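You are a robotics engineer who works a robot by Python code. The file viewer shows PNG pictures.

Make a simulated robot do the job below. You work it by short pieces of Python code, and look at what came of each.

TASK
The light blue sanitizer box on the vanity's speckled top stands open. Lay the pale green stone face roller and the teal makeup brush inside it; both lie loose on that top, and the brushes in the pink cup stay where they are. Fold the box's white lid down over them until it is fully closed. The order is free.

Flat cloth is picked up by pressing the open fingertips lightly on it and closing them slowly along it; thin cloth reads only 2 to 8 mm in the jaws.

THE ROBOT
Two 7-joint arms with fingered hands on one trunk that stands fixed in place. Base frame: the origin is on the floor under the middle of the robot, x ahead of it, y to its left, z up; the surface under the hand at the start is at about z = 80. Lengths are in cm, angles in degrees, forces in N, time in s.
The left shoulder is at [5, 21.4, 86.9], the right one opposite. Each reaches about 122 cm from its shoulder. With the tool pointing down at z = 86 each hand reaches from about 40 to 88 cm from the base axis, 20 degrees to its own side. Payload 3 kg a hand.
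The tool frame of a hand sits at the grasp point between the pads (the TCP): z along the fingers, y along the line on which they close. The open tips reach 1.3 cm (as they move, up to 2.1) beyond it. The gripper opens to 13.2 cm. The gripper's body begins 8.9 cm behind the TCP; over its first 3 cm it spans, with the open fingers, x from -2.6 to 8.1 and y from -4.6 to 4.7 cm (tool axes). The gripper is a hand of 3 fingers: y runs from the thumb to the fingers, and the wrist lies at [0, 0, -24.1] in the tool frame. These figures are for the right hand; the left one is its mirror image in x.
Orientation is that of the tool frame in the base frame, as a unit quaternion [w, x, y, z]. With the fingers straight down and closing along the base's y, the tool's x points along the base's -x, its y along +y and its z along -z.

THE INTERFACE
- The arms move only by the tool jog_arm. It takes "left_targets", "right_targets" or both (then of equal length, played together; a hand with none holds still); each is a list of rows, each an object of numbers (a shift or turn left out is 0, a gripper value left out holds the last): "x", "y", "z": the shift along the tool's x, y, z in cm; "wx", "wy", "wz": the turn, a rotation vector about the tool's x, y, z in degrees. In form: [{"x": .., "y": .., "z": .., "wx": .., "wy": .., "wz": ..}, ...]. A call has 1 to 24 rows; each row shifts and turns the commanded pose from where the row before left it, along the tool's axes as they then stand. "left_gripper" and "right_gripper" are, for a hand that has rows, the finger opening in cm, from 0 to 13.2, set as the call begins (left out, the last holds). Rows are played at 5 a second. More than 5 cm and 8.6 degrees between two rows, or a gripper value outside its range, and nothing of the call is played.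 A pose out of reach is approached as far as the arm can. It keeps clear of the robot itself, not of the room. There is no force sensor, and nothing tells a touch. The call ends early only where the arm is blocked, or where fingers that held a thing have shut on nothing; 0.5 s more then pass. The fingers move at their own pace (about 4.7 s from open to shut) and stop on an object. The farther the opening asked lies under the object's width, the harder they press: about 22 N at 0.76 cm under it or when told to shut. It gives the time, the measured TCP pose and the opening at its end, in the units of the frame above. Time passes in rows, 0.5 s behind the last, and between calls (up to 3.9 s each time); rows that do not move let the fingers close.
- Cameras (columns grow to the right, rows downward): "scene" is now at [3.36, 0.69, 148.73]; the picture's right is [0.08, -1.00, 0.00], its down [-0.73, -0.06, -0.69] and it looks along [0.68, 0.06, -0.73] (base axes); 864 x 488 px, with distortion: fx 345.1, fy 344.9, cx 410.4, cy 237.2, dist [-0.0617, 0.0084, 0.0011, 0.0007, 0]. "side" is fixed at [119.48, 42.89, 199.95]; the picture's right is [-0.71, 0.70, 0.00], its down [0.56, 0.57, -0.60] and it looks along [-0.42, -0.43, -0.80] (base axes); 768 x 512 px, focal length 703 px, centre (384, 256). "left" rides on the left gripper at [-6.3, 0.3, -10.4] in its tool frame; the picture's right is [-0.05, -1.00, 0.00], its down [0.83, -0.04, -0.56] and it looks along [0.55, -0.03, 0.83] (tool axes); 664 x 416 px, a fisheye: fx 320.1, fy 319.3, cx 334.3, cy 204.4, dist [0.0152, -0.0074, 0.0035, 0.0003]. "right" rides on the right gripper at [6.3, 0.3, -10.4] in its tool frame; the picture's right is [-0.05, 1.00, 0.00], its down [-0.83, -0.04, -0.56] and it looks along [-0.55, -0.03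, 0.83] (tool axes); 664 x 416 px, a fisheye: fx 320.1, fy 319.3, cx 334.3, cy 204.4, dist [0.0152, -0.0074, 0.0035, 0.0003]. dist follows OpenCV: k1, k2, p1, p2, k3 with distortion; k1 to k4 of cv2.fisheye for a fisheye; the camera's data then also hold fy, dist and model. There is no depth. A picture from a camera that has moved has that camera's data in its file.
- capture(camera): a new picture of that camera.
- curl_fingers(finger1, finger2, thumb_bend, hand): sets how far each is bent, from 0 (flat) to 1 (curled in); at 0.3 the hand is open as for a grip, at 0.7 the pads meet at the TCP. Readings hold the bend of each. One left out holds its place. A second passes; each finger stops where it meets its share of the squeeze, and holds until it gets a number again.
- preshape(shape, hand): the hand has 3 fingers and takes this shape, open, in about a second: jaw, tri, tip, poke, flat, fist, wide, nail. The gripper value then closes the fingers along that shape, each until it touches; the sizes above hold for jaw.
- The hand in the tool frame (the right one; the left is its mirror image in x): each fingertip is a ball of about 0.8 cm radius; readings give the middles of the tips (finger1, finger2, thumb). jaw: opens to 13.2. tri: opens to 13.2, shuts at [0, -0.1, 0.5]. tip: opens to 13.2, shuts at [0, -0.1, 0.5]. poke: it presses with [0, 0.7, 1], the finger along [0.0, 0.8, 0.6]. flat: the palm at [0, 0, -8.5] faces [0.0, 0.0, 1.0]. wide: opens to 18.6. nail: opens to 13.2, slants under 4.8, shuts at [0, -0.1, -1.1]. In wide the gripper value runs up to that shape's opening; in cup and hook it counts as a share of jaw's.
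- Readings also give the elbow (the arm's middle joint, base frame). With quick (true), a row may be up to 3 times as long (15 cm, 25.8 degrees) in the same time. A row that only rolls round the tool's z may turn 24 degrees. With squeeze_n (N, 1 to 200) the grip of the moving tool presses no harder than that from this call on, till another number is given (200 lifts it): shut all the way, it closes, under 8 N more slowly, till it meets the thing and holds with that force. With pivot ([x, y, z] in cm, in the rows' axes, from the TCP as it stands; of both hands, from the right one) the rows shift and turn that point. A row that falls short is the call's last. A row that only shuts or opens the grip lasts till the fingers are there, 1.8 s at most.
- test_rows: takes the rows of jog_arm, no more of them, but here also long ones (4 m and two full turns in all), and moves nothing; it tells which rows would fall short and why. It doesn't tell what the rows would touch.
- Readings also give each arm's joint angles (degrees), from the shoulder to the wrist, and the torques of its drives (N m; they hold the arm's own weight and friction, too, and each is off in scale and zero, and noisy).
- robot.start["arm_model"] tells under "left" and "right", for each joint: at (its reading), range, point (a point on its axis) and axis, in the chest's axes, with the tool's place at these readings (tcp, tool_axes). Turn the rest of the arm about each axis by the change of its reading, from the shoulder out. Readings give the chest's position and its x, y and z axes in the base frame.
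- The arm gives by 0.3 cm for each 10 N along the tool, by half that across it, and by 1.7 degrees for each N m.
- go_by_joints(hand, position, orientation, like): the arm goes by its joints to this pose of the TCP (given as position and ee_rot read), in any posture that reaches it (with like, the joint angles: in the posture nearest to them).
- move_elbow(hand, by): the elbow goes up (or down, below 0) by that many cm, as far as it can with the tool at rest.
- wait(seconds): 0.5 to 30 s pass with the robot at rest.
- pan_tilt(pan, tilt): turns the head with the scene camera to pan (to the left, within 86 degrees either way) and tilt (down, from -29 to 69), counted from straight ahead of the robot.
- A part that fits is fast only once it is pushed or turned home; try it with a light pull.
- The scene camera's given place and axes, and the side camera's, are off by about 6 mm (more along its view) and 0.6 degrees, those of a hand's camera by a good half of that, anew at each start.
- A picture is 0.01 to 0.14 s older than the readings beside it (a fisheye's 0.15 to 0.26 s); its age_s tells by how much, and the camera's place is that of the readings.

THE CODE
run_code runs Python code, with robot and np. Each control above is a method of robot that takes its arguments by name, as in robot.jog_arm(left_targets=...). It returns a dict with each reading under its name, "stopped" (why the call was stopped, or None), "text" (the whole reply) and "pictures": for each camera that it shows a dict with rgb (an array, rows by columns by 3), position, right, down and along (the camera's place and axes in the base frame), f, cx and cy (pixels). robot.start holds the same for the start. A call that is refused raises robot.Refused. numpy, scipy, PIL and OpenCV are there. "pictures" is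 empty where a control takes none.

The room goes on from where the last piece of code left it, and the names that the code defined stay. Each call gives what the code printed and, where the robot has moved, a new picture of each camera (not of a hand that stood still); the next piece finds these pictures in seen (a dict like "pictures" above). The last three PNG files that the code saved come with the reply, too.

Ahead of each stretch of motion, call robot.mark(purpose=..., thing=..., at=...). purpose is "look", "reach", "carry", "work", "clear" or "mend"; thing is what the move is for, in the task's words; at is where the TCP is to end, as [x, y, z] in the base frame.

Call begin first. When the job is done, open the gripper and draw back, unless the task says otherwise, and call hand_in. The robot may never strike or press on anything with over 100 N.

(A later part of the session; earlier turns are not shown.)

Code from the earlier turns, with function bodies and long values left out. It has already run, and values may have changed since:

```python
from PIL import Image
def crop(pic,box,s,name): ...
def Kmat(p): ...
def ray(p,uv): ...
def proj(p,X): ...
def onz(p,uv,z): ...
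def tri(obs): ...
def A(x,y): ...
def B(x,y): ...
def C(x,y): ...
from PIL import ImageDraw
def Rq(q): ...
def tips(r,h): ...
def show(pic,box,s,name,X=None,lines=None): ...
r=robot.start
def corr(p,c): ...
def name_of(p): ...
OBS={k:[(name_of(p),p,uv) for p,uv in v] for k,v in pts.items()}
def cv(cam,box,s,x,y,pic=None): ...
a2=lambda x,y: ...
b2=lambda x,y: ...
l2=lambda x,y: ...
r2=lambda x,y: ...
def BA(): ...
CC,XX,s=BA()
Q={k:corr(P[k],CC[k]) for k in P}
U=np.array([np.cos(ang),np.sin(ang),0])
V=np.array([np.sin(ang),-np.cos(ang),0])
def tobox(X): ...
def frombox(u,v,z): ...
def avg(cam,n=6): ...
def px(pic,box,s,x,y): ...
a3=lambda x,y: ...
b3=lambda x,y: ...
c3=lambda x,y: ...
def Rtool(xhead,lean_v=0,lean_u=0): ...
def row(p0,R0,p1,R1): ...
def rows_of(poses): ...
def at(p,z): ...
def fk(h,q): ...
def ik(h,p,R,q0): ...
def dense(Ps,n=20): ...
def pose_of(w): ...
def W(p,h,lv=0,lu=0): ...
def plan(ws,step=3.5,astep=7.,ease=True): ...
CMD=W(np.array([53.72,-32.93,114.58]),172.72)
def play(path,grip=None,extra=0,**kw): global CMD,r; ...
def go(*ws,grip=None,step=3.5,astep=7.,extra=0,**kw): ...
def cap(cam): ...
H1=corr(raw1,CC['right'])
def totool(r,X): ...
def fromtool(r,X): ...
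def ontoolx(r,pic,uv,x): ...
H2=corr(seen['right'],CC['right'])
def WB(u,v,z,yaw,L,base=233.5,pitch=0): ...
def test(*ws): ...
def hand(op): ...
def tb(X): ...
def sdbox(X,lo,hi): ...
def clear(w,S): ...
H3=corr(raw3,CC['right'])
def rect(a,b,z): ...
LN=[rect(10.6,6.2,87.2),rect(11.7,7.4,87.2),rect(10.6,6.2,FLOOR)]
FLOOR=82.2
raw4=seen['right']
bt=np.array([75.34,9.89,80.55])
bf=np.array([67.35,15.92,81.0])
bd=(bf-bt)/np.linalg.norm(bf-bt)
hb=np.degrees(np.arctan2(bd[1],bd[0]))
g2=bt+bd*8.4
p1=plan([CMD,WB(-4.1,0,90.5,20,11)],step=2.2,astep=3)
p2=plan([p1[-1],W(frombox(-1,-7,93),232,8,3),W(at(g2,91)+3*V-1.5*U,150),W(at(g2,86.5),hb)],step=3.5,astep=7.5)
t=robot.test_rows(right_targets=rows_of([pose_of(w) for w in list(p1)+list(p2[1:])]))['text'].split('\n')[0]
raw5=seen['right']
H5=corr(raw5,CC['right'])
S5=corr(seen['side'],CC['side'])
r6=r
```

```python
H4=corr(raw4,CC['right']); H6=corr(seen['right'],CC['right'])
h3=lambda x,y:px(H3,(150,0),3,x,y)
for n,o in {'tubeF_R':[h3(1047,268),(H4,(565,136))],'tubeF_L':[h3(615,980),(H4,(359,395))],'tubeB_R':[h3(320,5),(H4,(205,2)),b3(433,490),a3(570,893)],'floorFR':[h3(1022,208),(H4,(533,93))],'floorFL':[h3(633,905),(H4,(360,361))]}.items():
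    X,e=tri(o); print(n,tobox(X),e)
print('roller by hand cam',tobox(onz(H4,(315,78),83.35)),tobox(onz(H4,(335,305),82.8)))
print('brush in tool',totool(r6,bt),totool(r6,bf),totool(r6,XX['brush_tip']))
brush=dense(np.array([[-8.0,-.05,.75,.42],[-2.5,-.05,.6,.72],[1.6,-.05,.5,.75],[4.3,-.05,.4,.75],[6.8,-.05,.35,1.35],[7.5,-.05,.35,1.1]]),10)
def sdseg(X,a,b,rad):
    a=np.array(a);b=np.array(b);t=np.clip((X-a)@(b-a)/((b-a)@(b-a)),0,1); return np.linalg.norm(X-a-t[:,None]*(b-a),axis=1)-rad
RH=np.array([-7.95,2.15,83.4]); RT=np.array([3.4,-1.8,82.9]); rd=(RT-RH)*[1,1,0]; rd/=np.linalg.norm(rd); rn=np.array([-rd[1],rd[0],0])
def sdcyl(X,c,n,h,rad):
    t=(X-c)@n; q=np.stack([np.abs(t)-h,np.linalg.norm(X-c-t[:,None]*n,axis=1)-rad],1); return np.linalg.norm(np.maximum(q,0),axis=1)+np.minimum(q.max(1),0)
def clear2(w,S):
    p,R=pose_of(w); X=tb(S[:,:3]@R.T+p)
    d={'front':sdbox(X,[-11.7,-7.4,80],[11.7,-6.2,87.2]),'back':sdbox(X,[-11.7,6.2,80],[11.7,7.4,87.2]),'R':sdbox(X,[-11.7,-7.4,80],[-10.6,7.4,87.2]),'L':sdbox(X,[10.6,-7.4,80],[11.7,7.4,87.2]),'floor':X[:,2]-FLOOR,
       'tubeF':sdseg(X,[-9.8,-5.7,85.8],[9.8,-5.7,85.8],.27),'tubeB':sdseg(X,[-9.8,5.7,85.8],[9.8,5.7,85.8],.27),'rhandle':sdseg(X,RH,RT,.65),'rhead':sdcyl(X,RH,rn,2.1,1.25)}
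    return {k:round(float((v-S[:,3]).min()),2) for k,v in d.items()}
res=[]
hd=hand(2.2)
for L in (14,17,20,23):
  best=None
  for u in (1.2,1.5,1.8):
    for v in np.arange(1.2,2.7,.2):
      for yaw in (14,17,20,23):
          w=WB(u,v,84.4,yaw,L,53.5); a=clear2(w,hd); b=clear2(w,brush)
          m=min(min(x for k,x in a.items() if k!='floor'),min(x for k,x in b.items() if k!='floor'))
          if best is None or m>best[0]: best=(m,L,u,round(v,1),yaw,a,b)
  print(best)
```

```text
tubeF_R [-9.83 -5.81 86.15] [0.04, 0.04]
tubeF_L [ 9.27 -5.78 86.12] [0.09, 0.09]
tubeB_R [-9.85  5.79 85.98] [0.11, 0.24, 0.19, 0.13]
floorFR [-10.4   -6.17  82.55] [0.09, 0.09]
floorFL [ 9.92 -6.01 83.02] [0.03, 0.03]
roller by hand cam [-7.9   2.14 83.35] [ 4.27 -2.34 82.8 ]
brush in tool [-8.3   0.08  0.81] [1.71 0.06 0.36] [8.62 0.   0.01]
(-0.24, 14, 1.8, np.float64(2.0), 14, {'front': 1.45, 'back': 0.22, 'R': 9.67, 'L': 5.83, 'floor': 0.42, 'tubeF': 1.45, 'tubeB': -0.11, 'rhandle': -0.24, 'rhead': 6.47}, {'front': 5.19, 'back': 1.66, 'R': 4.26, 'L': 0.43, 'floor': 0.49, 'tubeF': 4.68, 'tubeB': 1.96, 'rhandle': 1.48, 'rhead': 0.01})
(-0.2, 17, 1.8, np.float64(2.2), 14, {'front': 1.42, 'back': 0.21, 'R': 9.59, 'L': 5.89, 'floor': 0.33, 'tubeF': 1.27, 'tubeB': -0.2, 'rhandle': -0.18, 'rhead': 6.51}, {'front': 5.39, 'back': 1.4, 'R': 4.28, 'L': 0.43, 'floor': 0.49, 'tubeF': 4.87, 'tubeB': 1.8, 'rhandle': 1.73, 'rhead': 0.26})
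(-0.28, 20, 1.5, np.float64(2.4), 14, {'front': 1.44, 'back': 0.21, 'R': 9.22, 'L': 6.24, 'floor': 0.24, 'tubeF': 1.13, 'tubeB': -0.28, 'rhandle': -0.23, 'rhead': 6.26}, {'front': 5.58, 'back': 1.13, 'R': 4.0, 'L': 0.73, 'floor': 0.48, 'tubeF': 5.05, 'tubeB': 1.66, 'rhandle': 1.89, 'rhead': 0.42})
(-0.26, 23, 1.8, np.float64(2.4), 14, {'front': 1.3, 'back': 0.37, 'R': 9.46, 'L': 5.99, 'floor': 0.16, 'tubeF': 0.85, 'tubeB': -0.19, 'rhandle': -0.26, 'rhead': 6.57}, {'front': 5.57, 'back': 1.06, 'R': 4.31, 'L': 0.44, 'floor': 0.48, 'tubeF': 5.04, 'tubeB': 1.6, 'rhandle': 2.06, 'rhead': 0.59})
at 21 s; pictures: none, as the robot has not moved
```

```python
put2=WB(1.6,2.1,84.6,16,17,53.5)
print(clear2(put2,hand(2.0)),clear2(put2,brush))
hov2=WB(1.2,.6,90.3,16,21,53.5)
path=plan([CMD,W(at(g2,85.5),hb),W(at(g2,90.5)+4*V-2*U,hb-8,2,1),W(frombox(3,-8,92.5),78,16,5),hov2],step=3)
t=robot.test_rows(right_targets=rows_of([pose_of(w) for w in list(path)+[put2]]))['text'].split('\n')[0]; print(t,len(path))
print([min(min(clear2(w,hand(1.3)).values()),min(clear2(w,brush).values())) for w in path])
if t.startswith('every'):
    robot.mark(purpose='carry',thing='teal makeup brush',at=[float(x) for x in put2[:3]])
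    play(path)
    r7=r; raw7=seen['right']
```

```text
{'front': 1.45, 'back': 0.41, 'R': 9.21, 'L': 6.05, 'floor': 0.56, 'tubeF': 1.4, 'tubeB': 0.0, 'rhandle': -0.08, 'rhead': 6.37} {'front': 5.05, 'back': 1.22, 'R': 4.16, 'L': 0.7, 'floor': 0.69, 'tubeF': 4.49, 'tubeB': 1.54, 'rhandle': 1.86, 'rhead': 0.39}
every row is in reach 19
[-2.52, -1.23, 1.19, 3.79, 5.7, 6.55, 6.89, 7.14, 7.34, 7.52, 7.04, 5.76, 4.84, 4.4, 4.04, 3.2, 2.65, 2.62, 2.41]
rows 18 stopped None t 24.8 pos [89.99, -18.29, 90.3] err [ 0.01 -0.02  0.  ] rot err [0.22 0.24 0.03]
 width 1.26 [0.67, 0.67, 0.66] [[1.17, 1.39, 0.41], [-1.25, 1.4, 0.54], [-0.05, -1.52, 0.44]] 
 q [-15.0, 22.2, 6.5, 5.7, -13.4, 23.7, 23.9] tau [-0.66, -24.57, -1.9, -8.19, -0.42, 0.4, -0.15]
at 25 s; pictures: scene, right, side
```

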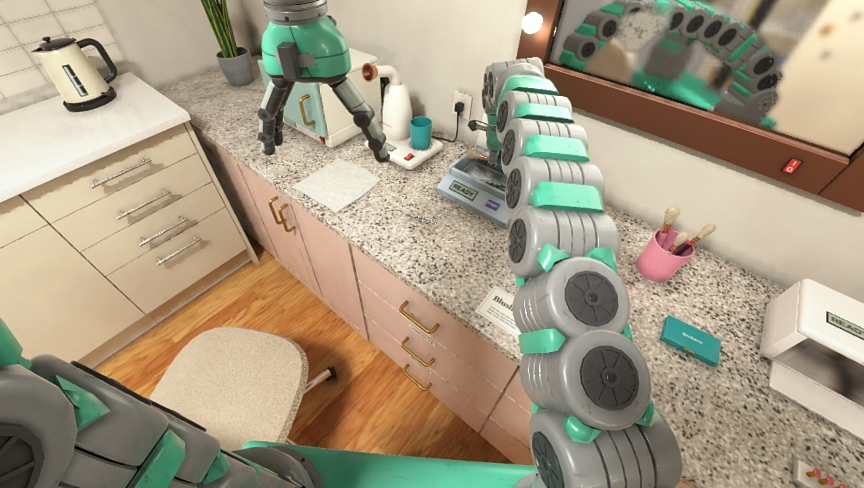

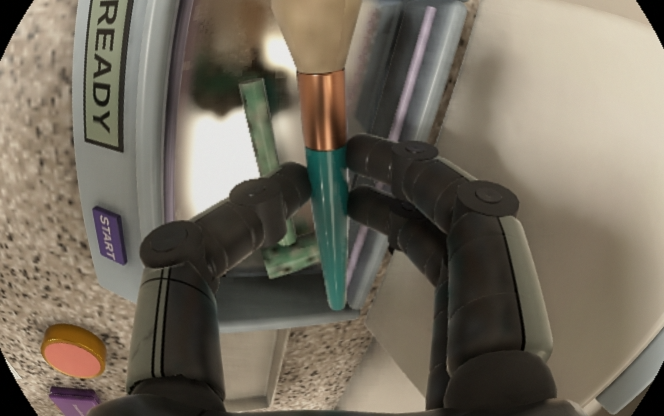

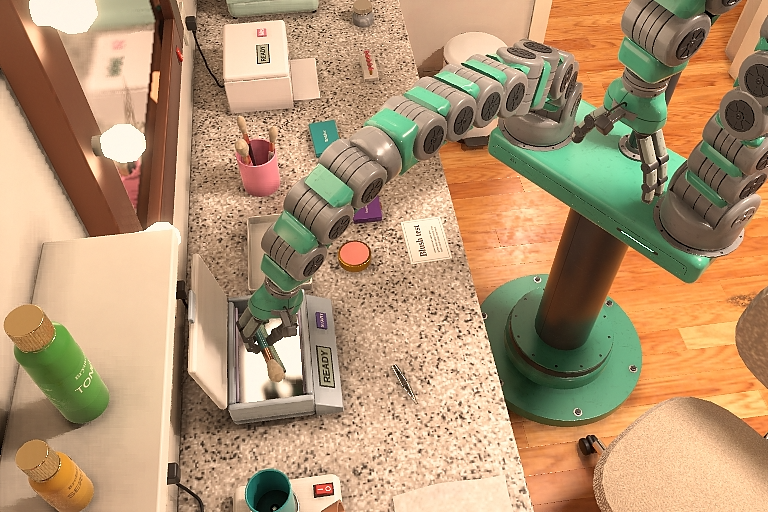

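```python
H7=corr(raw7,CC['right']); S7=corr(seen['side'],CC['side'])
Hb=dict(H7); Hb['rgb']=(255*(H7['rgb']/255.)**.65).astype(np.uint8)
tubes=[dense(np.array([frombox(-9.8,s*5.8,86),frombox(9.8,s*5.8,86)])) for s in(1,-1)]
lidl=[dense(np.array([frombox(-11.7,7.8,87.4),frombox(-11.7,10.2,101.7),frombox(11.7,10.2,101.7),frombox(11.7,7.8,87.4),frombox(-11.7,7.8,87.4)])),dense(np.array([frombox(-3,10.87,103.1),frombox(3,10.87,103.1)]))]
show(Hb,(0,0,664,416),2,'a.png',[frombox(*RH),frombox(*RT)],lines=LN+tubes+lidl)
show(S7,(170,230,360,440),5,'c.png',np.vstack([tips(r,'right'),fromtool(r,[8.6,0,.1])]),lines=LN+lidl)
path=plan([CMD,WB(1.5,1.7,86.2,16,18,53.5),put2],step=1.5,astep=2)
print([(min(clear2(w,hand(1.3)).values()),min(clear2(w,brush).values())) for w in path])
print(tobox(tri([(H7,(251,80)),(H4,(335,306)),(S5,(282.5,372))])[0]))
```

```text
[(4.08, 2.41), (3.61, 1.96), (2.82, 1.26), (1.89, 0.89), (1.09, 0.77), (0.53, 0.29), (0.19, 0.39)]
[  7.96 -14.84  76.64]
at 25 s; pictures: a.png, c.png
```

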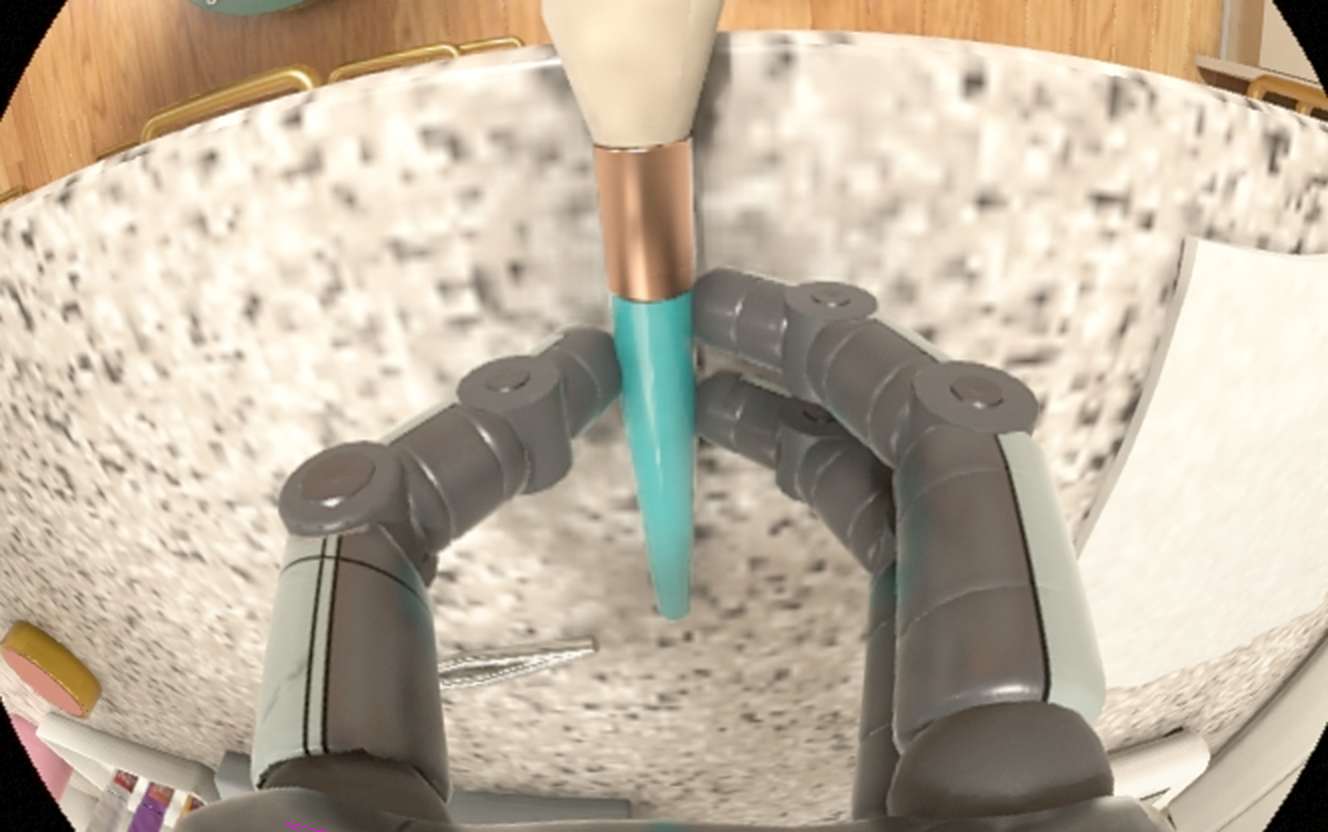

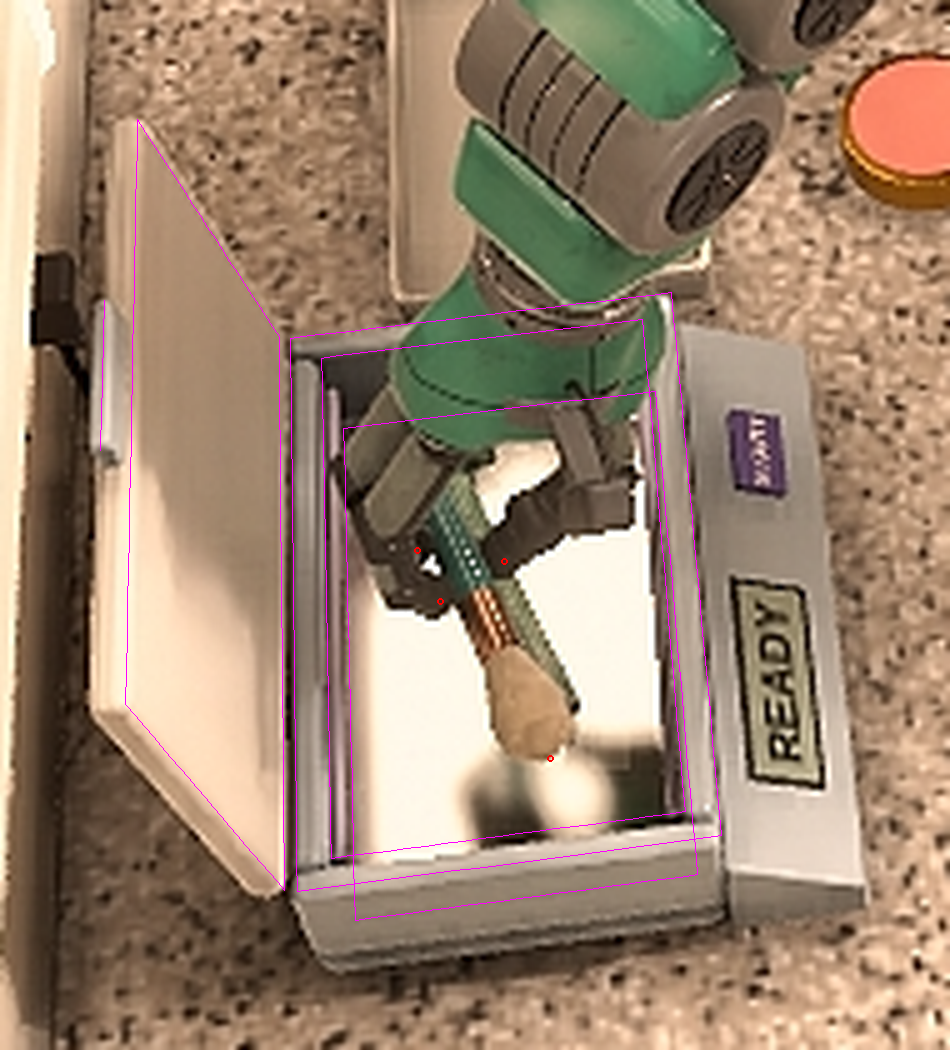

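```python
raw7=seen['right']; H7=corr(raw7,CC['right'])
Hb=dict(H7); Hb['rgb']=(255*(H7['rgb']/255.)**.65).astype(np.uint8)
show(Hb,(0,0,664,416),2,'a.png',[frombox(*RH),frombox(*RT)],lines=LN+tubes+lidl)
print(tobox(tri([(H7,(251,80)),(H4,(335,306)),(S5,(282.5,372))])[0]))
```

```text
[ 3.8  -2.   83.27]
at 25 s; pictures: a.png
```

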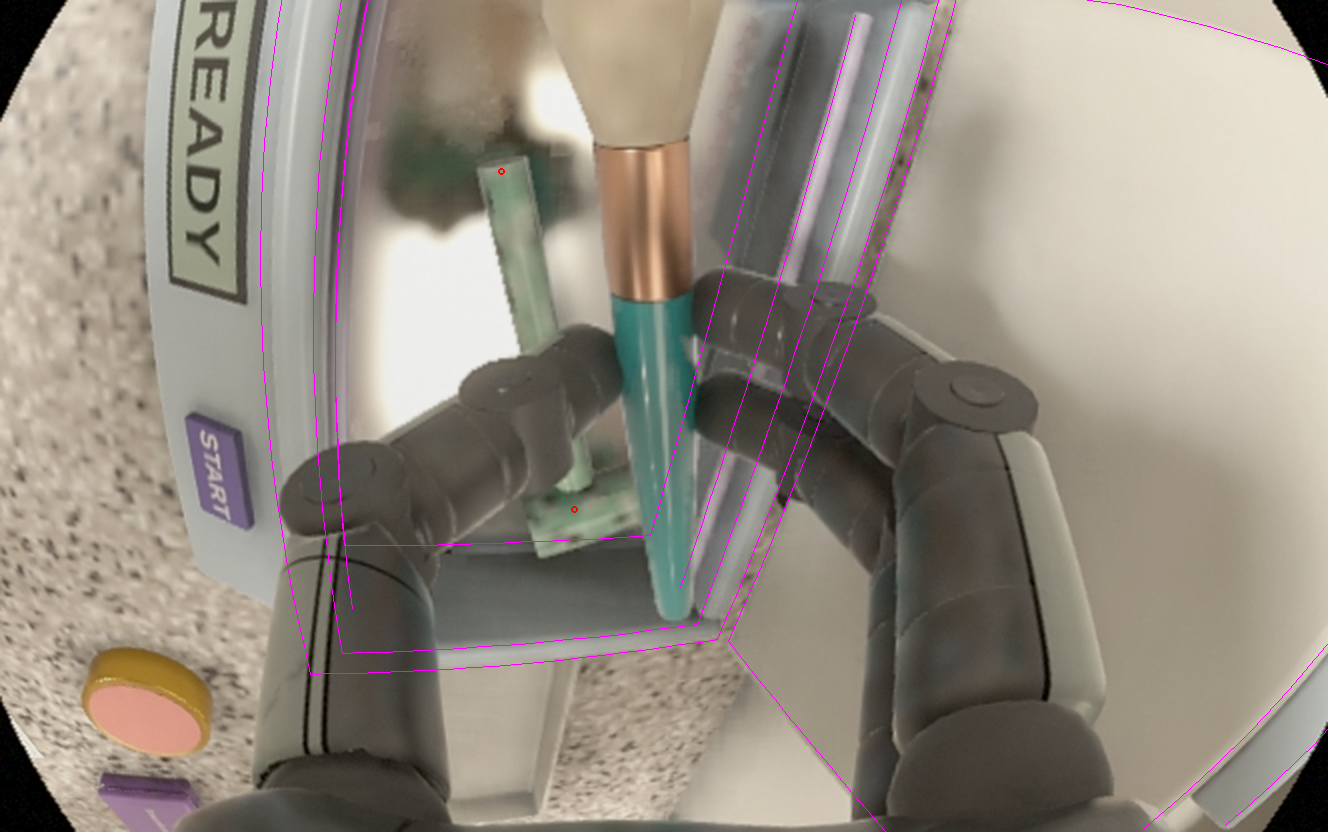

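```python
put2=WB(1.65,2.15,84.65,17,17,53.5)
path=plan([CMD,WB(1.5,1.75,86.2,17,18,53.5),put2],step=1.4,astep=2)
play(path)
if r['stopped'] is None and np.linalg.norm(np.array(r['right_position'])-put2[:3])<.5:
    robot.mark(purpose='clear',thing='teal makeup brush',at=[float(x) for x in frombox(1,-.3,91)])
    play([CMD,CMD],grip=2.1)
```

```text
rows 6 stopped None t 26.5 pos [91.65, -18.77, 84.62] err [ 0.16  0.06 -0.03] rot err [-0.11 -0.1   0.12]
 width 1.26 [0.67, 0.67, 0.66] [[1.17, 1.39, 0.41], [-1.25, 1.4, 0.54], [-0.05, -1.52, 0.44]] 
 q [-13.7, 26.2, 6.2, 1.4, -8.6, 26.6, 20.4] tau [0.12, -24.9, -0.2, -4.36, -0.33, -0.13, -0.2]
rows 1 stopped None t 27.6 pos [91.55, -18.78, 84.79] err [0.06 0.05 0.14] rot err [-0.11 -0.1   0.12]
 width 1.98 [0.64, 0.64, 0.64] [[1.13, 1.83, 0.44], [-1.19, 1.75, 0.4], [-0.03, -1.98, 0.39]] 
 q [-13.7, 26.2, 6.2, 1.4, -8.6, 26.6, 20.3] tau [-0.3, -25.53, -0.52, -4.77, -0.32, -0.08, -0.16]
at 28 s; pictures: scene, right, side
```

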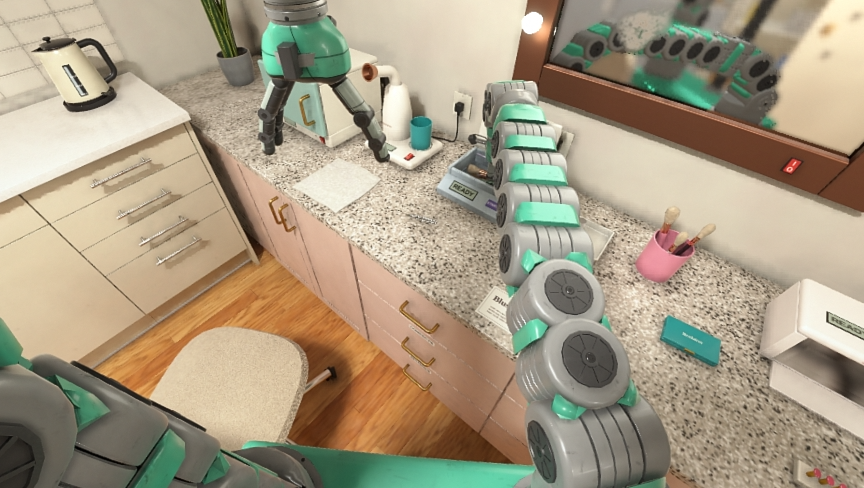

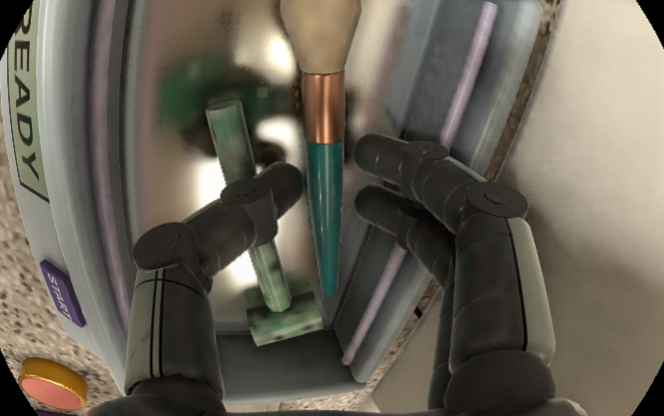

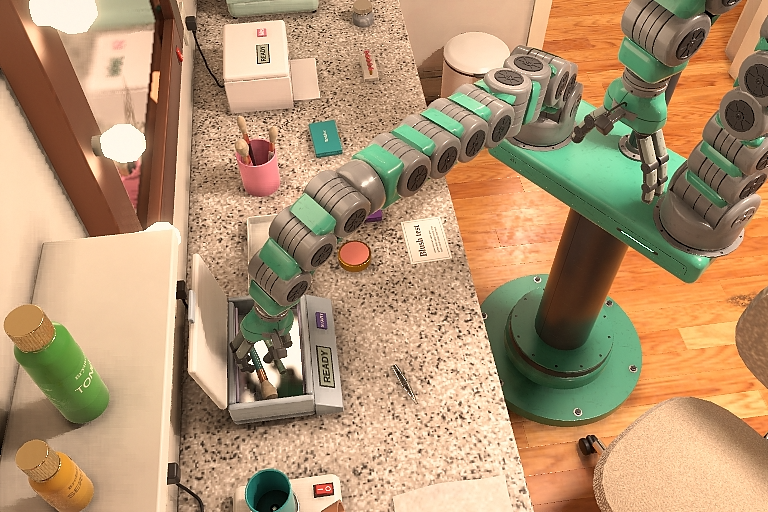

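```python
r8=r; H8=corr(seen['right'],CC['right'])
fl=[dense(np.array([frombox(-70,13.3,106.67),frombox(6,13.3,106.67)])),dense(np.array([frombox(-70,17.2,80.05),frombox(30,17.2,80.05)]))]
show(Q['side'],(90,0,290,300),4,'b.png',lines=fl+lidl)
HG=np.array([7.6,87.15])
def lidpt(rr,n,th): a=np.radians(th); return HG+rr*np.array([-np.cos(a),np.sin(a)])+n*np.array([np.sin(a),np.cos(a)])
def lidd(w,S,th):
    p,R=pose_of(w); X=tb(S[:,:3]@R.T+p); a=np.radians(th); q=X[:,1:]-HG
    Y=np.stack([X[:,0],q@[-np.cos(a),np.sin(a)],q@[np.sin(a),np.cos(a)]],1)
    return (np.minimum(sdbox(Y,[-11.7,.2,.05],[11.7,14.85,1.25]),sdbox(Y,[-3,14.5,.2],[3,16.3,.95]))-S[:,3]).min()
def framed(w,S):
    p,R=pose_of(w); X=tb(S[:,:3]@R.T+p)
    return (sdbox(X,[-80,13.3,106.6],[7,20,160])-S[:,3]).min()
def Wball(b,L,op,u=0):
    a=np.radians(L); y=op/2+.8
    c=np.array(b)-y*np.array([np.cos(a),np.sin(a)])-.5*np.array([np.sin(a),-np.cos(a)])
    return W(frombox(u,*c),53.5,L,0)
OP=4.8; hd=hand(OP); fing=hd[:48]; thumb=hd[48:]
print(lidpt(16.3,.55,100),lidpt(14.85,.05,100))
p1=plan([CMD,WB(1.4,1.5,86.5,17,18,53.5),WB(1,0,91,15,23,53.5)],step=2.2,astep=3)
p2=plan([p1[-1],W(frombox(.3,2,98.5),57,36,2),Wball((8.8,104.5),42,OP)],step=3,astep=6)
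p3=np.array([p2[-1]]+[Wball(b,42,OP) for b in [(9.8,104.65),(11,104.55),(12.1,104.15),(12.75,103.3),(12.95,102.4),(13.05,101.8)]])
for w in list(p2)+list(p3): print(tobox(w[:3]),w[3:],'lid f %.2f t %.2f frame %.2f'%(lidd(w,fing,100),lidd(w,thumb,100),framed(w,hd)))
from scipy.optimize import brentq
def Wlid(th,rr,L,op,gap=0):
    f=hand(op)[:48]
    n=brentq(lambda n:lidd(Wball(lidpt(rr,n,th),L,op),f,th)-gap,1.3,5)
    return Wball(lidpt(rr,n,th),L,op)
p4=[p3[-1]]
for th in (98,94,88,81,74,67,61,57):
    w=Wlid(th,np.interp(th,[57,100],[14.3,15.3]),np.interp(th,[57,100],[42,42]),OP); p4.append(w)
    tm=th
    while tm>0 and lidd(w,thumb,tm)>0: tm-=.5
    print(th,tobox(w[:3]),'thumb catches at',tm)
p4=np.array(p4)
print(robot.test_rows(right_targets=rows_of([pose_of(w) for w in list(p1)+list(p2[1:])+list(p3[1:])+list(p4[1::2])]))['text'])
im=Image.new('RGB',(1000,900),'white'); d=ImageDraw.Draw(im); f=lambda q:((q[0]+15)*28,(112-q[1])*28)
for th,w,c in [(100,p3[2],'orange'),(100,p3[-1],'red'),(57,p4[-1],'blue')]:
    for a,b,n0,n1 in[(.2,14.85,.05,1.25),(14.5,16.3,.2,.95)]: d.polygon([f(lidpt(*q,th)) for q in[(a,n0),(b,n0),(b,n1),(a,n1)]],outline='black')
    p,R=pose_of(w)
    for X,rad in zip(tb(hd[:,:3]@R.T+p),hd[:,3]):
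        x,y=f(X[1:]); d.ellipse([x-rad*28,y-rad*28,x+rad*28,y+rad*28],outline=c)
d.line([f(q) for q in[(13.3,112),(13.3,106.6),(17.2,106.6),(17.2,80),(-15,80)]],fill='black'); d.line([f(q) for q in[(7.3,80),(7.3,87.2),(-7.3,87.2),(-7.3,85.3),(-12.3,82),(-12.3,80)]],fill='black'); im.save('a.png')
```

```text
[ 10.97 103.11] [ 10.23 101.77]
[ 1. -0. 91.] [68.5  22.22  5.95] lid f 4.18 t 9.73 frame 12.48
[ 0.97  0.05 91.87] [66.88 23.99  5.47] lid f 4.34 t 9.79 frame 11.98
[ 0.85  0.31 93.59] [63.85 27.36  4.54] lid f 4.49 t 9.74 frame 11.02
[ 0.63  0.91 95.77] [60.41 31.41  3.38] lid f 4.42 t 9.39 frame 9.89
[ 0.33  1.87 98.22] [57.3  35.55  2.14] lid f 4.08 t 8.70 frame 8.80
[  0.13   3.4  100.43] [55.13 38.92  1.06] lid f 3.12 t 7.42 frame 7.13
[  0.04   5.13 101.97] [53.94 41.04  0.34] lid f 1.95 t 5.89 frame 5.17
[ -0.     6.09 102.73] [53.5 42.   0. ] lid f 1.43 t 5.03 frame 4.07
[ -0.     6.09 102.73] [53.5 42.   0. ] lid f 1.43 t 5.03 frame 4.07
[ -0.     7.09 102.88] [53.5 42.   0. ] lid f 0.89 t 4.07 frame 3.07
[ -0.     8.29 102.78] [53.5 42.   0. ] lid f 0.65 t 2.87 frame 1.96
[ -0.     9.39 102.38] [53.5 42.   0. ] lid f 0.56 t 1.72 frame 1.04
[ -0.    10.04 101.53] [53.5 42.   0. ] lid f 0.57 t 0.93 frame 0.68
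[  0.    10.24 100.63] [53.5 42.   0. ] lid f 0.32 t 0.58 frame 0.76
[  0.    10.34 100.03] [53.5 42.   0. ] lid f 0.12 t 0.38 frame 0.86
98 [ -0.     9.67 100.11] thumb catches at 94.0
94 [  0.     8.53 100.32] thumb catches at 87.5
88 [  0.     6.81 100.48] thumb catches at 79.0
81 [  0.     4.82 100.41] thumb catches at 69.0
74 [  0.     2.85 100.08] thumb catches at 60.0
67 [-0.    1.1  99.56] thumb catches at 52.0
61 [ 0.   -0.32 98.95] thumb catches at 46.0
57 [-0.   -1.21 98.47] thumb catches at 42.0
every row is in reach
right fingertips at the last pose, as now bent (base frame): [[90.6, -18.7, 99.7], [89.2, -20.6, 99.7], [87.7, -18.0, 97.3]]
at 28 s; pictures: scene, side, b.png, a.png
```

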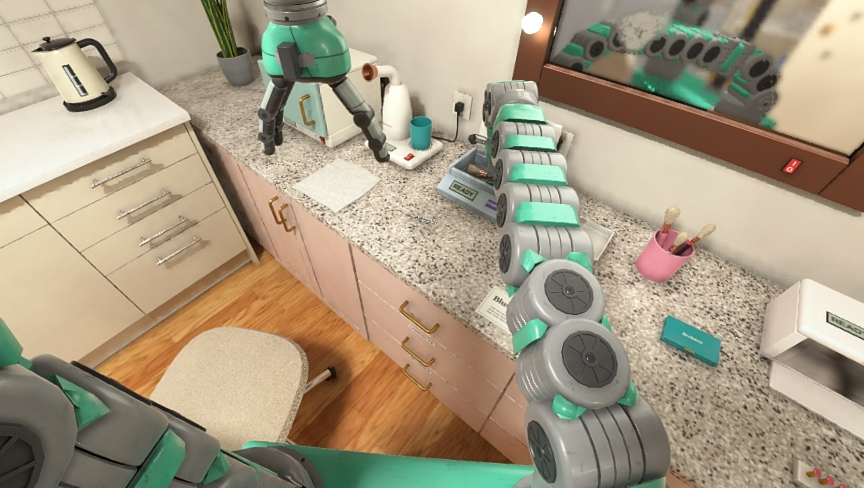

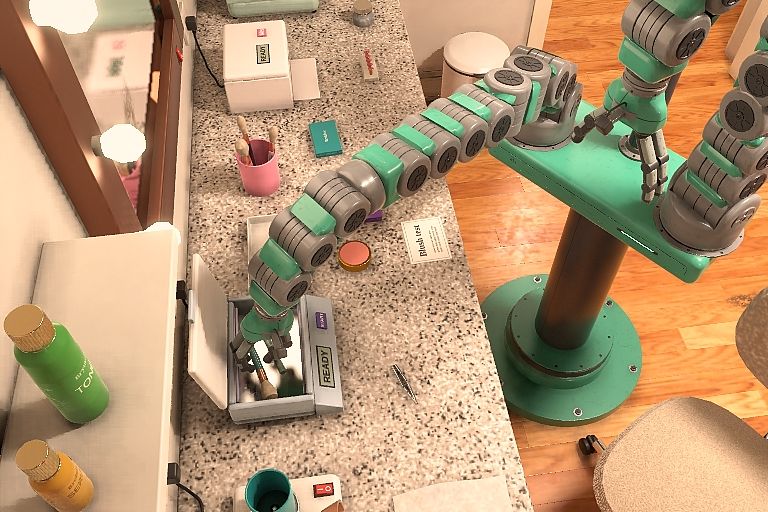

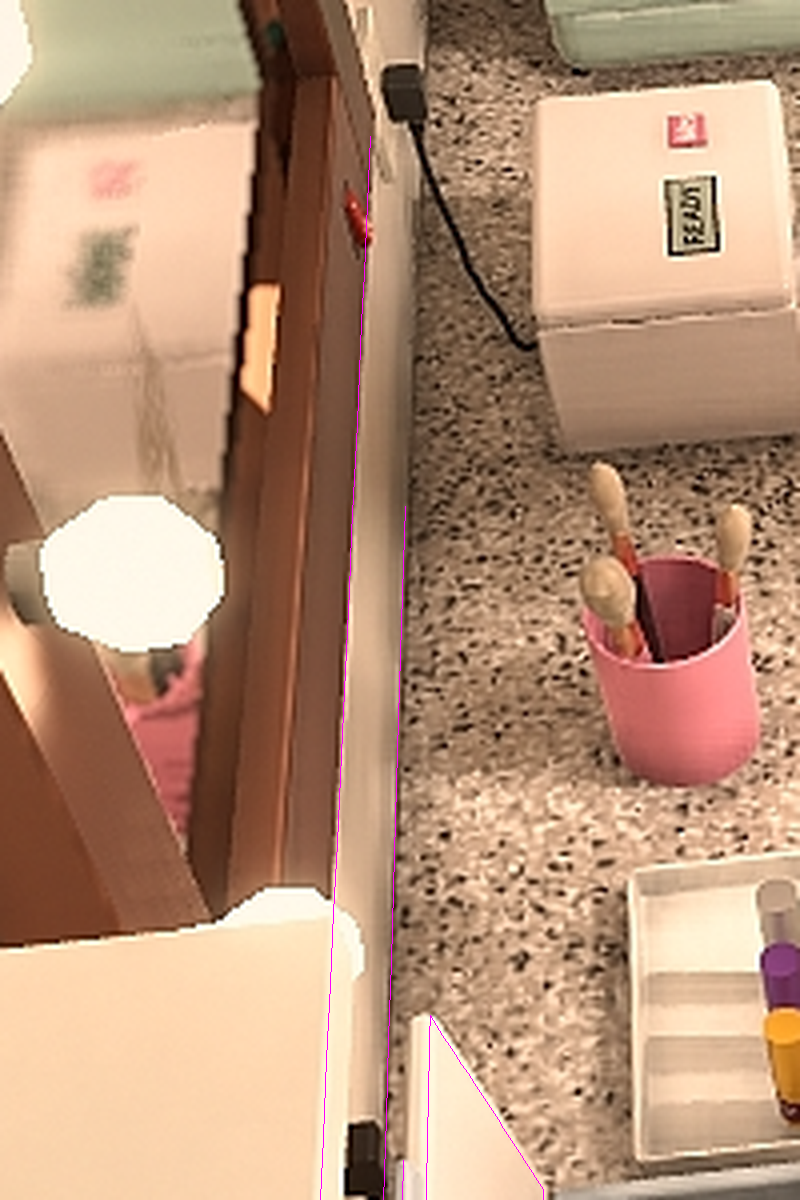

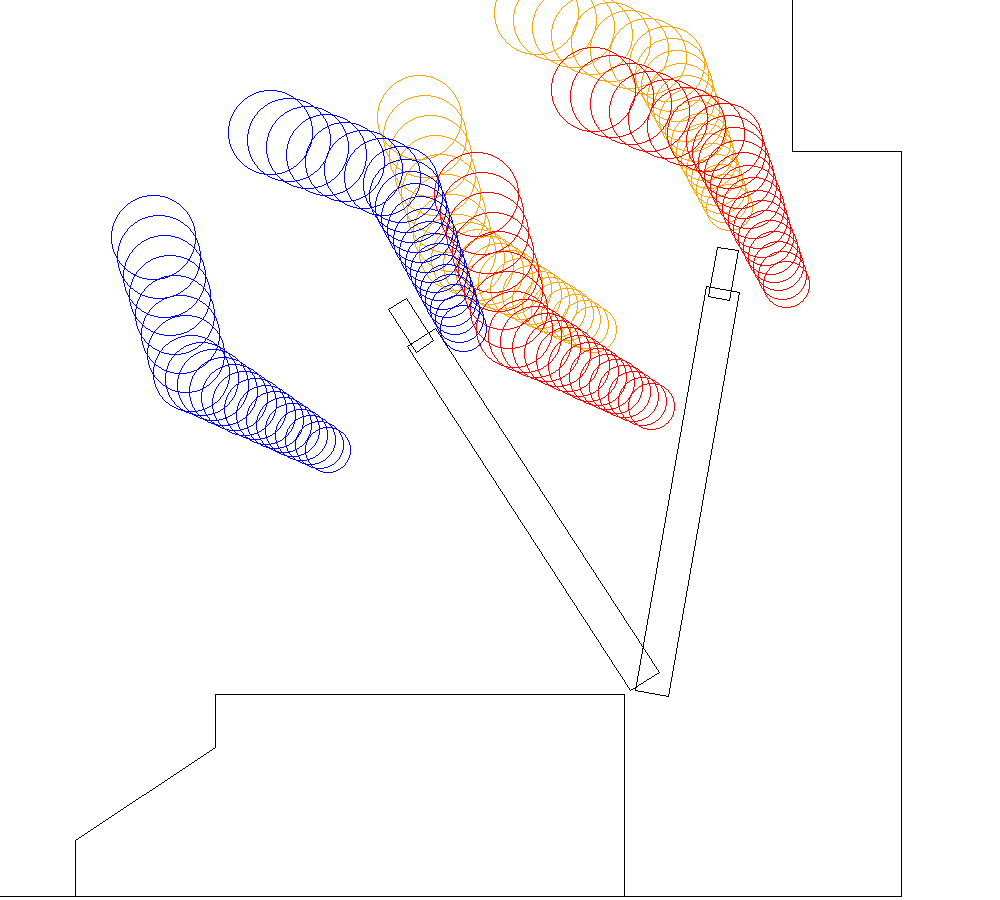

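```python
OP=5.0; LL=45; hd=hand(OP); fing=hd[:48]; thumb=hd[48:]
p2=plan([p1[-1],W(frombox(.3,2,98.5),57,38,2),Wball((8.8,104.5),LL,OP)],step=3,astep=6)
p3=np.array([p2[-1]]+[Wball(b,LL,OP) for b in [(9.8,104.65),(11,104.55),(12.1,104.1),(12.7,103.3),(12.95,102.5),(13.0,102.0)]])
for w in p3: print(tobox(w[:3]),'lid f %.2f t %.2f frame %.2f'%(lidd(w,fing,100),lidd(w,thumb,100),framed(w,hd)))
t=robot.test_rows(right_targets=rows_of([pose_of(w) for w in list(p1)+list(p2[1:])+list(p3[1:])]))['text'].split('\n')[0]; print(t)
if t.startswith('every'):
    play(p1)
    robot.mark(purpose='reach',thing="sanitizer box's white lid",at=[float(x) for x in p3[-1][:3]])
    play(p2,grip=OP)
```

```text
[ -0.     6.11 102.52] lid f 1.43 t 4.88 frame 4.09
[  0.     7.11 102.67] lid f 0.89 t 3.92 frame 3.11
[  0.     8.31 102.57] lid f 0.65 t 2.72 frame 2.03
[  0.     9.41 102.12] lid f 0.52 t 1.56 frame 1.18
[  0.    10.01 101.32] lid f 0.50 t 0.83 frame 0.92
[ -0.    10.26 100.52] lid f 0.29 t 0.44 frame 0.98
[  0.    10.31 100.02] lid f 0.06 t 0.30 frame 1.11
every row is in reach
rows 5 stopped None t 29.1 pos [89.37, -17.91, 90.99] err [-0.01  0.16 -0.01] rot err [-0.01 -0.24  0.07]
 width 2.01 [0.64, 0.64, 0.64] [[1.13, 1.83, 0.44], [-1.19, 1.75, 0.4], [-0.03, -1.98, 0.39]] 
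 q [-15.2, 21.0, 6.1, 7.5, -16.4, 22.0, 27.8] tau [0.05, -24.46, -1.58, -4.85, -0.48, 0.11, -0.18]
rows 7 stopped None t 30.9 pos [93.81, -22.42, 102.51] err [ 0.11  0.09 -0.01] rot err [ 0.29 -0.18  0.07]
 width 4.92 [0.55, 0.55, 0.55] [[1.19, 3.32, 0.51], [-1.21, 3.4, 0.48], [0.07, -3.35, 0.38]] 
 q [-11.0, 19.8, 0.5, 7.7, -36.4, 20.4, 56.3] tau [0.24, -25.06, -0.85, -7.6, -1.18, 0.22, -0.19]
at 31 s; pictures: scene, right, side
```

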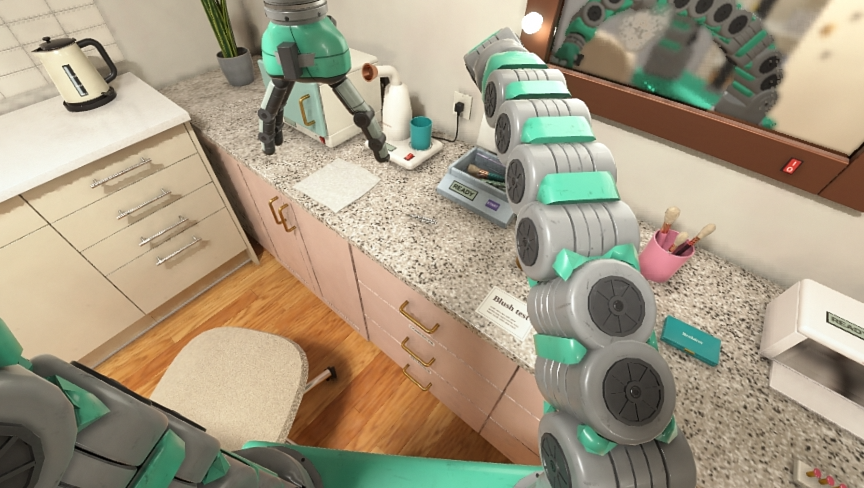

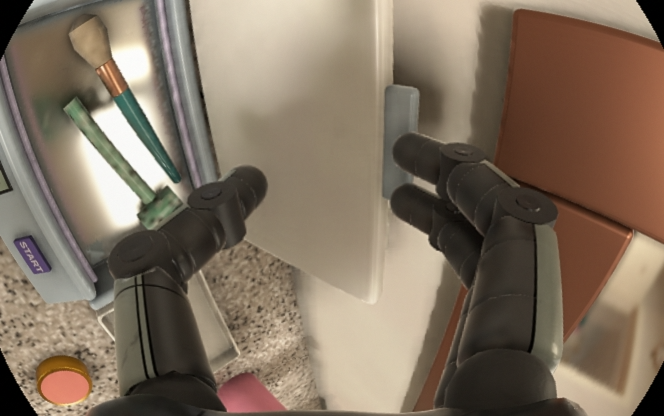

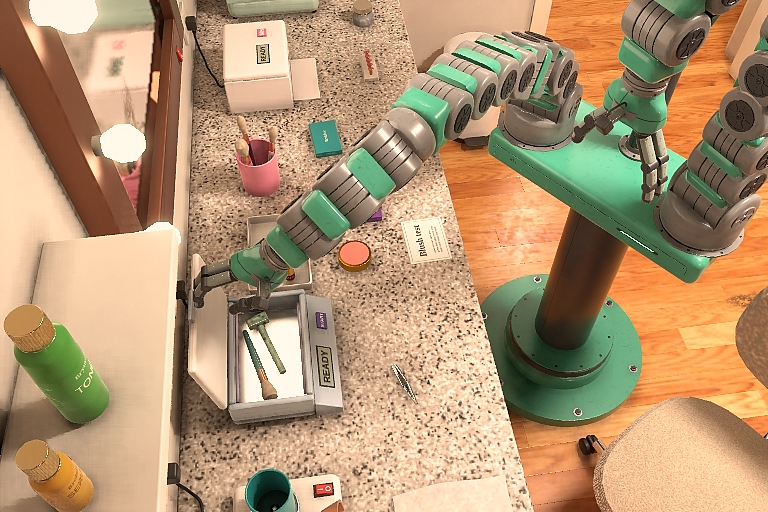

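```python
r9=r; H9=corr(seen['right'],CC['right']); S9=corr(seen['side'],CC['side'])
def lidlines(th):
    out=[]
    for hw,a,b,n in[(11.7,.2,14.85,.05),(11.7,.2,14.85,1.25),(3,14.85,16.3,.2),(3,14.85,16.3,.95)]:
        out.append(dense(np.array([frombox(u,*lidpt(q,n,th)) for u,q in[(-hw,a),(-hw,b),(hw,b),(hw,a)]])))
    return out
show(H9,(180,0,664,330),3,'a.png',tips(r,'right'),lines=lidlines(100)+fl[:1])
show(S9,(170,230,290,340),9,'b.png',tips(r,'right'),lines=lidlines(100))
for n,o in {'frameL':[(H9,(514,11)),a3(457,427)],'tabL':[(H9,(419,90)),a3(480,520),c3(710,1143),b3(205,548)],'lidTR':[(H9,(374,304)),a3(711,637),c3(338,1030),b3(243,222)]}.items():
    X,e=tri(o); print(n,tobox(X),e)
for n,uv,x in [('f1 tip',(411,153),1.2),('f1 dip',(464,152),2.2),('f1 pip',(528,206),2.3),('th tip',(249,185),0)]:
    q=ontoolx(r,H9,uv,x); print(n,q,tobox(fromtool(r,q)))
```

```text
frameL [  6.87  14.02 106.43] [0.03, 0.03]
tabL [  2.99  10.81 103.31] [0.26, 0.14, 0.06, 0.13]
lidTR [-11.67  10.2  101.72] [0.18, 0.08, 0.06, 0.2]
f1 tip [ 1.2   3.25 -0.01] [  1.33   8.46 104.8 ]
f1 dip [ 2.2   4.41 -2.16] [  2.34   7.78 107.15]
f1 pip [ 2.3   4.91 -5.29] [  2.45   5.93 109.72]
th tip [ 0.   -3.08  0.26] [  0.14   4.15 100.16]
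at 31 s; pictures: a.png, b.png
```

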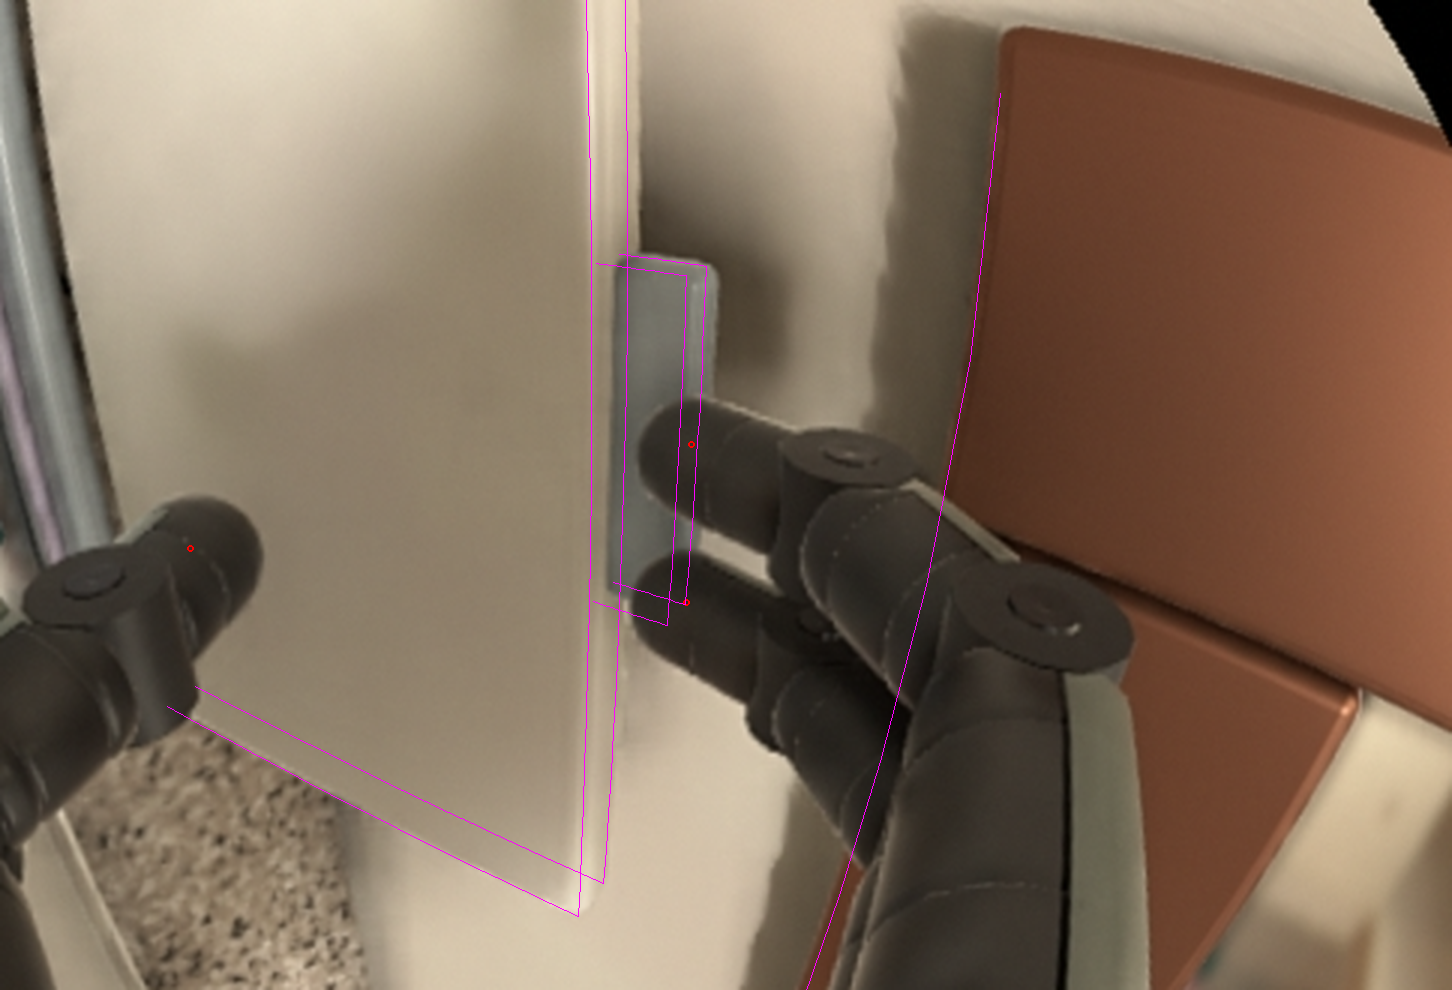

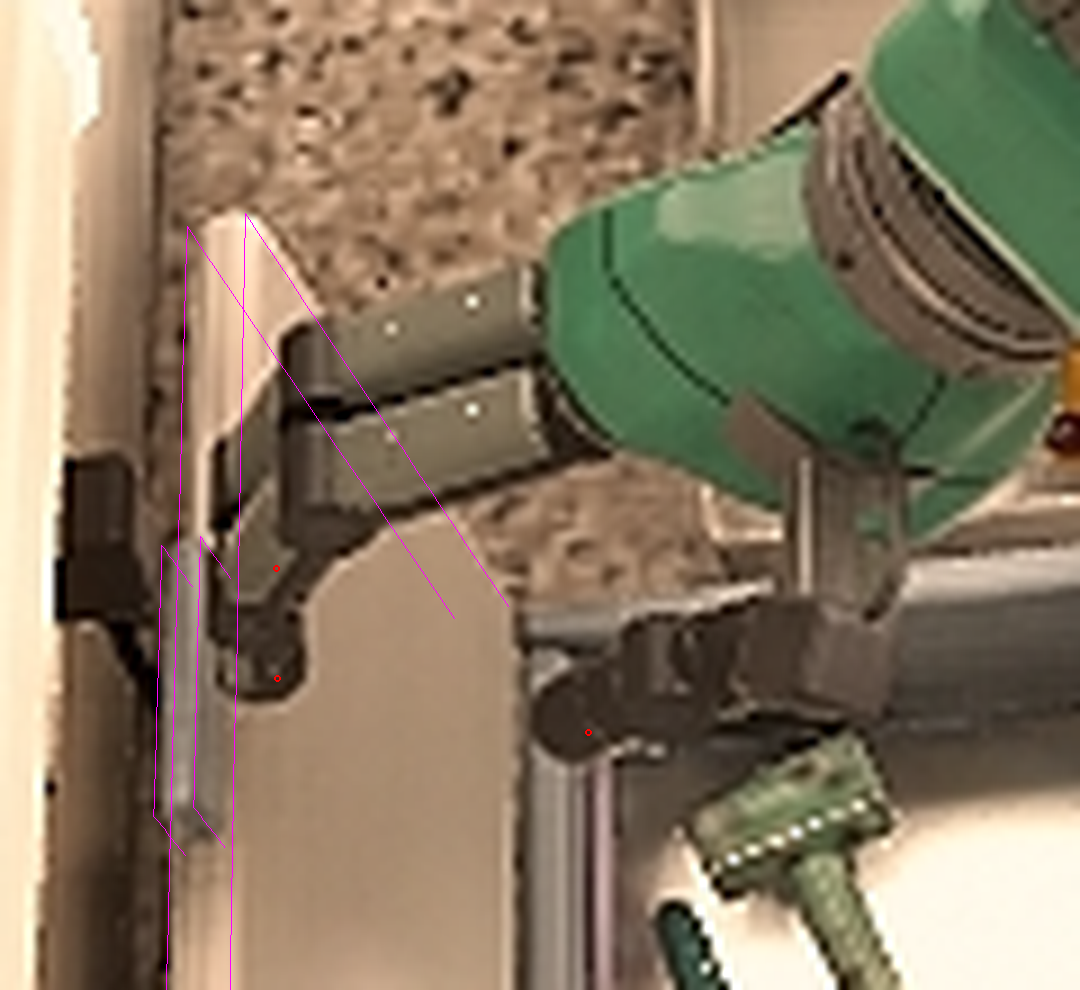

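```python
p3=np.array([CMD]+[Wball(b,LL,OP) for b in [(9.7,104.8),(10.95,104.75),(12.05,104.3),(12.65,103.45),(12.9,102.6),(12.95,102.05)]])
p4=np.array([p3[-1]]+[Wlid(th,np.interp(th,[57,100],[14.3,15.5]),LL,OP) for th in (98.5,96,92.5,88,83,78,73,68,63.5,59.5,57)])
t=robot.test_rows(right_targets=rows_of([pose_of(w) for w in list(p3)+list(p4[1:])]))['text'].split('\n')[0]; print(t)
if t.startswith('every'):
    play(p3)
    hk=cap('right'); show(hk,(120,0,664,330),2,'a.png',tips(r,'right'),lines=lidlines(100))
    if r['stopped'] is None and abs(r['right_width']-OP)<.4 and np.linalg.norm(np.array(r['right_position'])-CMD[:3])<.4:
        robot.mark(purpose='work',thing="sanitizer box's white lid",at=[float(x) for x in p4[-1][:3]])
        play(p4)
```

```text
every row is in reach
rows 6 stopped None t 32.4 pos [97.17, -24.99, 99.92] err [ 0.14 -0.01 -0.15] rot err [ 0.17 -0.1  -0.  ]
 width 4.93 [0.55, 0.55, 0.55] [[1.19, 3.32, 0.51], [-1.21, 3.4, 0.48], [0.07, -3.35, 0.38]] 
 q [-10.0, 22.7, 1.4, 4.2, -34.2, 21.2, 50.5] tau [-0.59, -25.17, -0.15, -6.46, -1.2, -0.03, -0.15]
rows 11 stopped None t 35.0 pos [87.95, -18.26, 98.26] err [ 0.12 -0.09 -0.  ] rot err [ 0.17 -0.1  -0.  ]
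 width 4.95 [0.55, 0.55, 0.55] [[1.19, 3.32, 0.51], [-1.21, 3.25, 0.49], [0.07, -3.35, 0.38]] 
 q [-10.5, 16.5, -3.2, 14.5, -41.0, 16.7, 73.8] tau [-0.92, -22.43, 0.28, -2.62, -1.0, -0.03, -0.16]
at 35 s; pictures: scene, right, side, a.png
```

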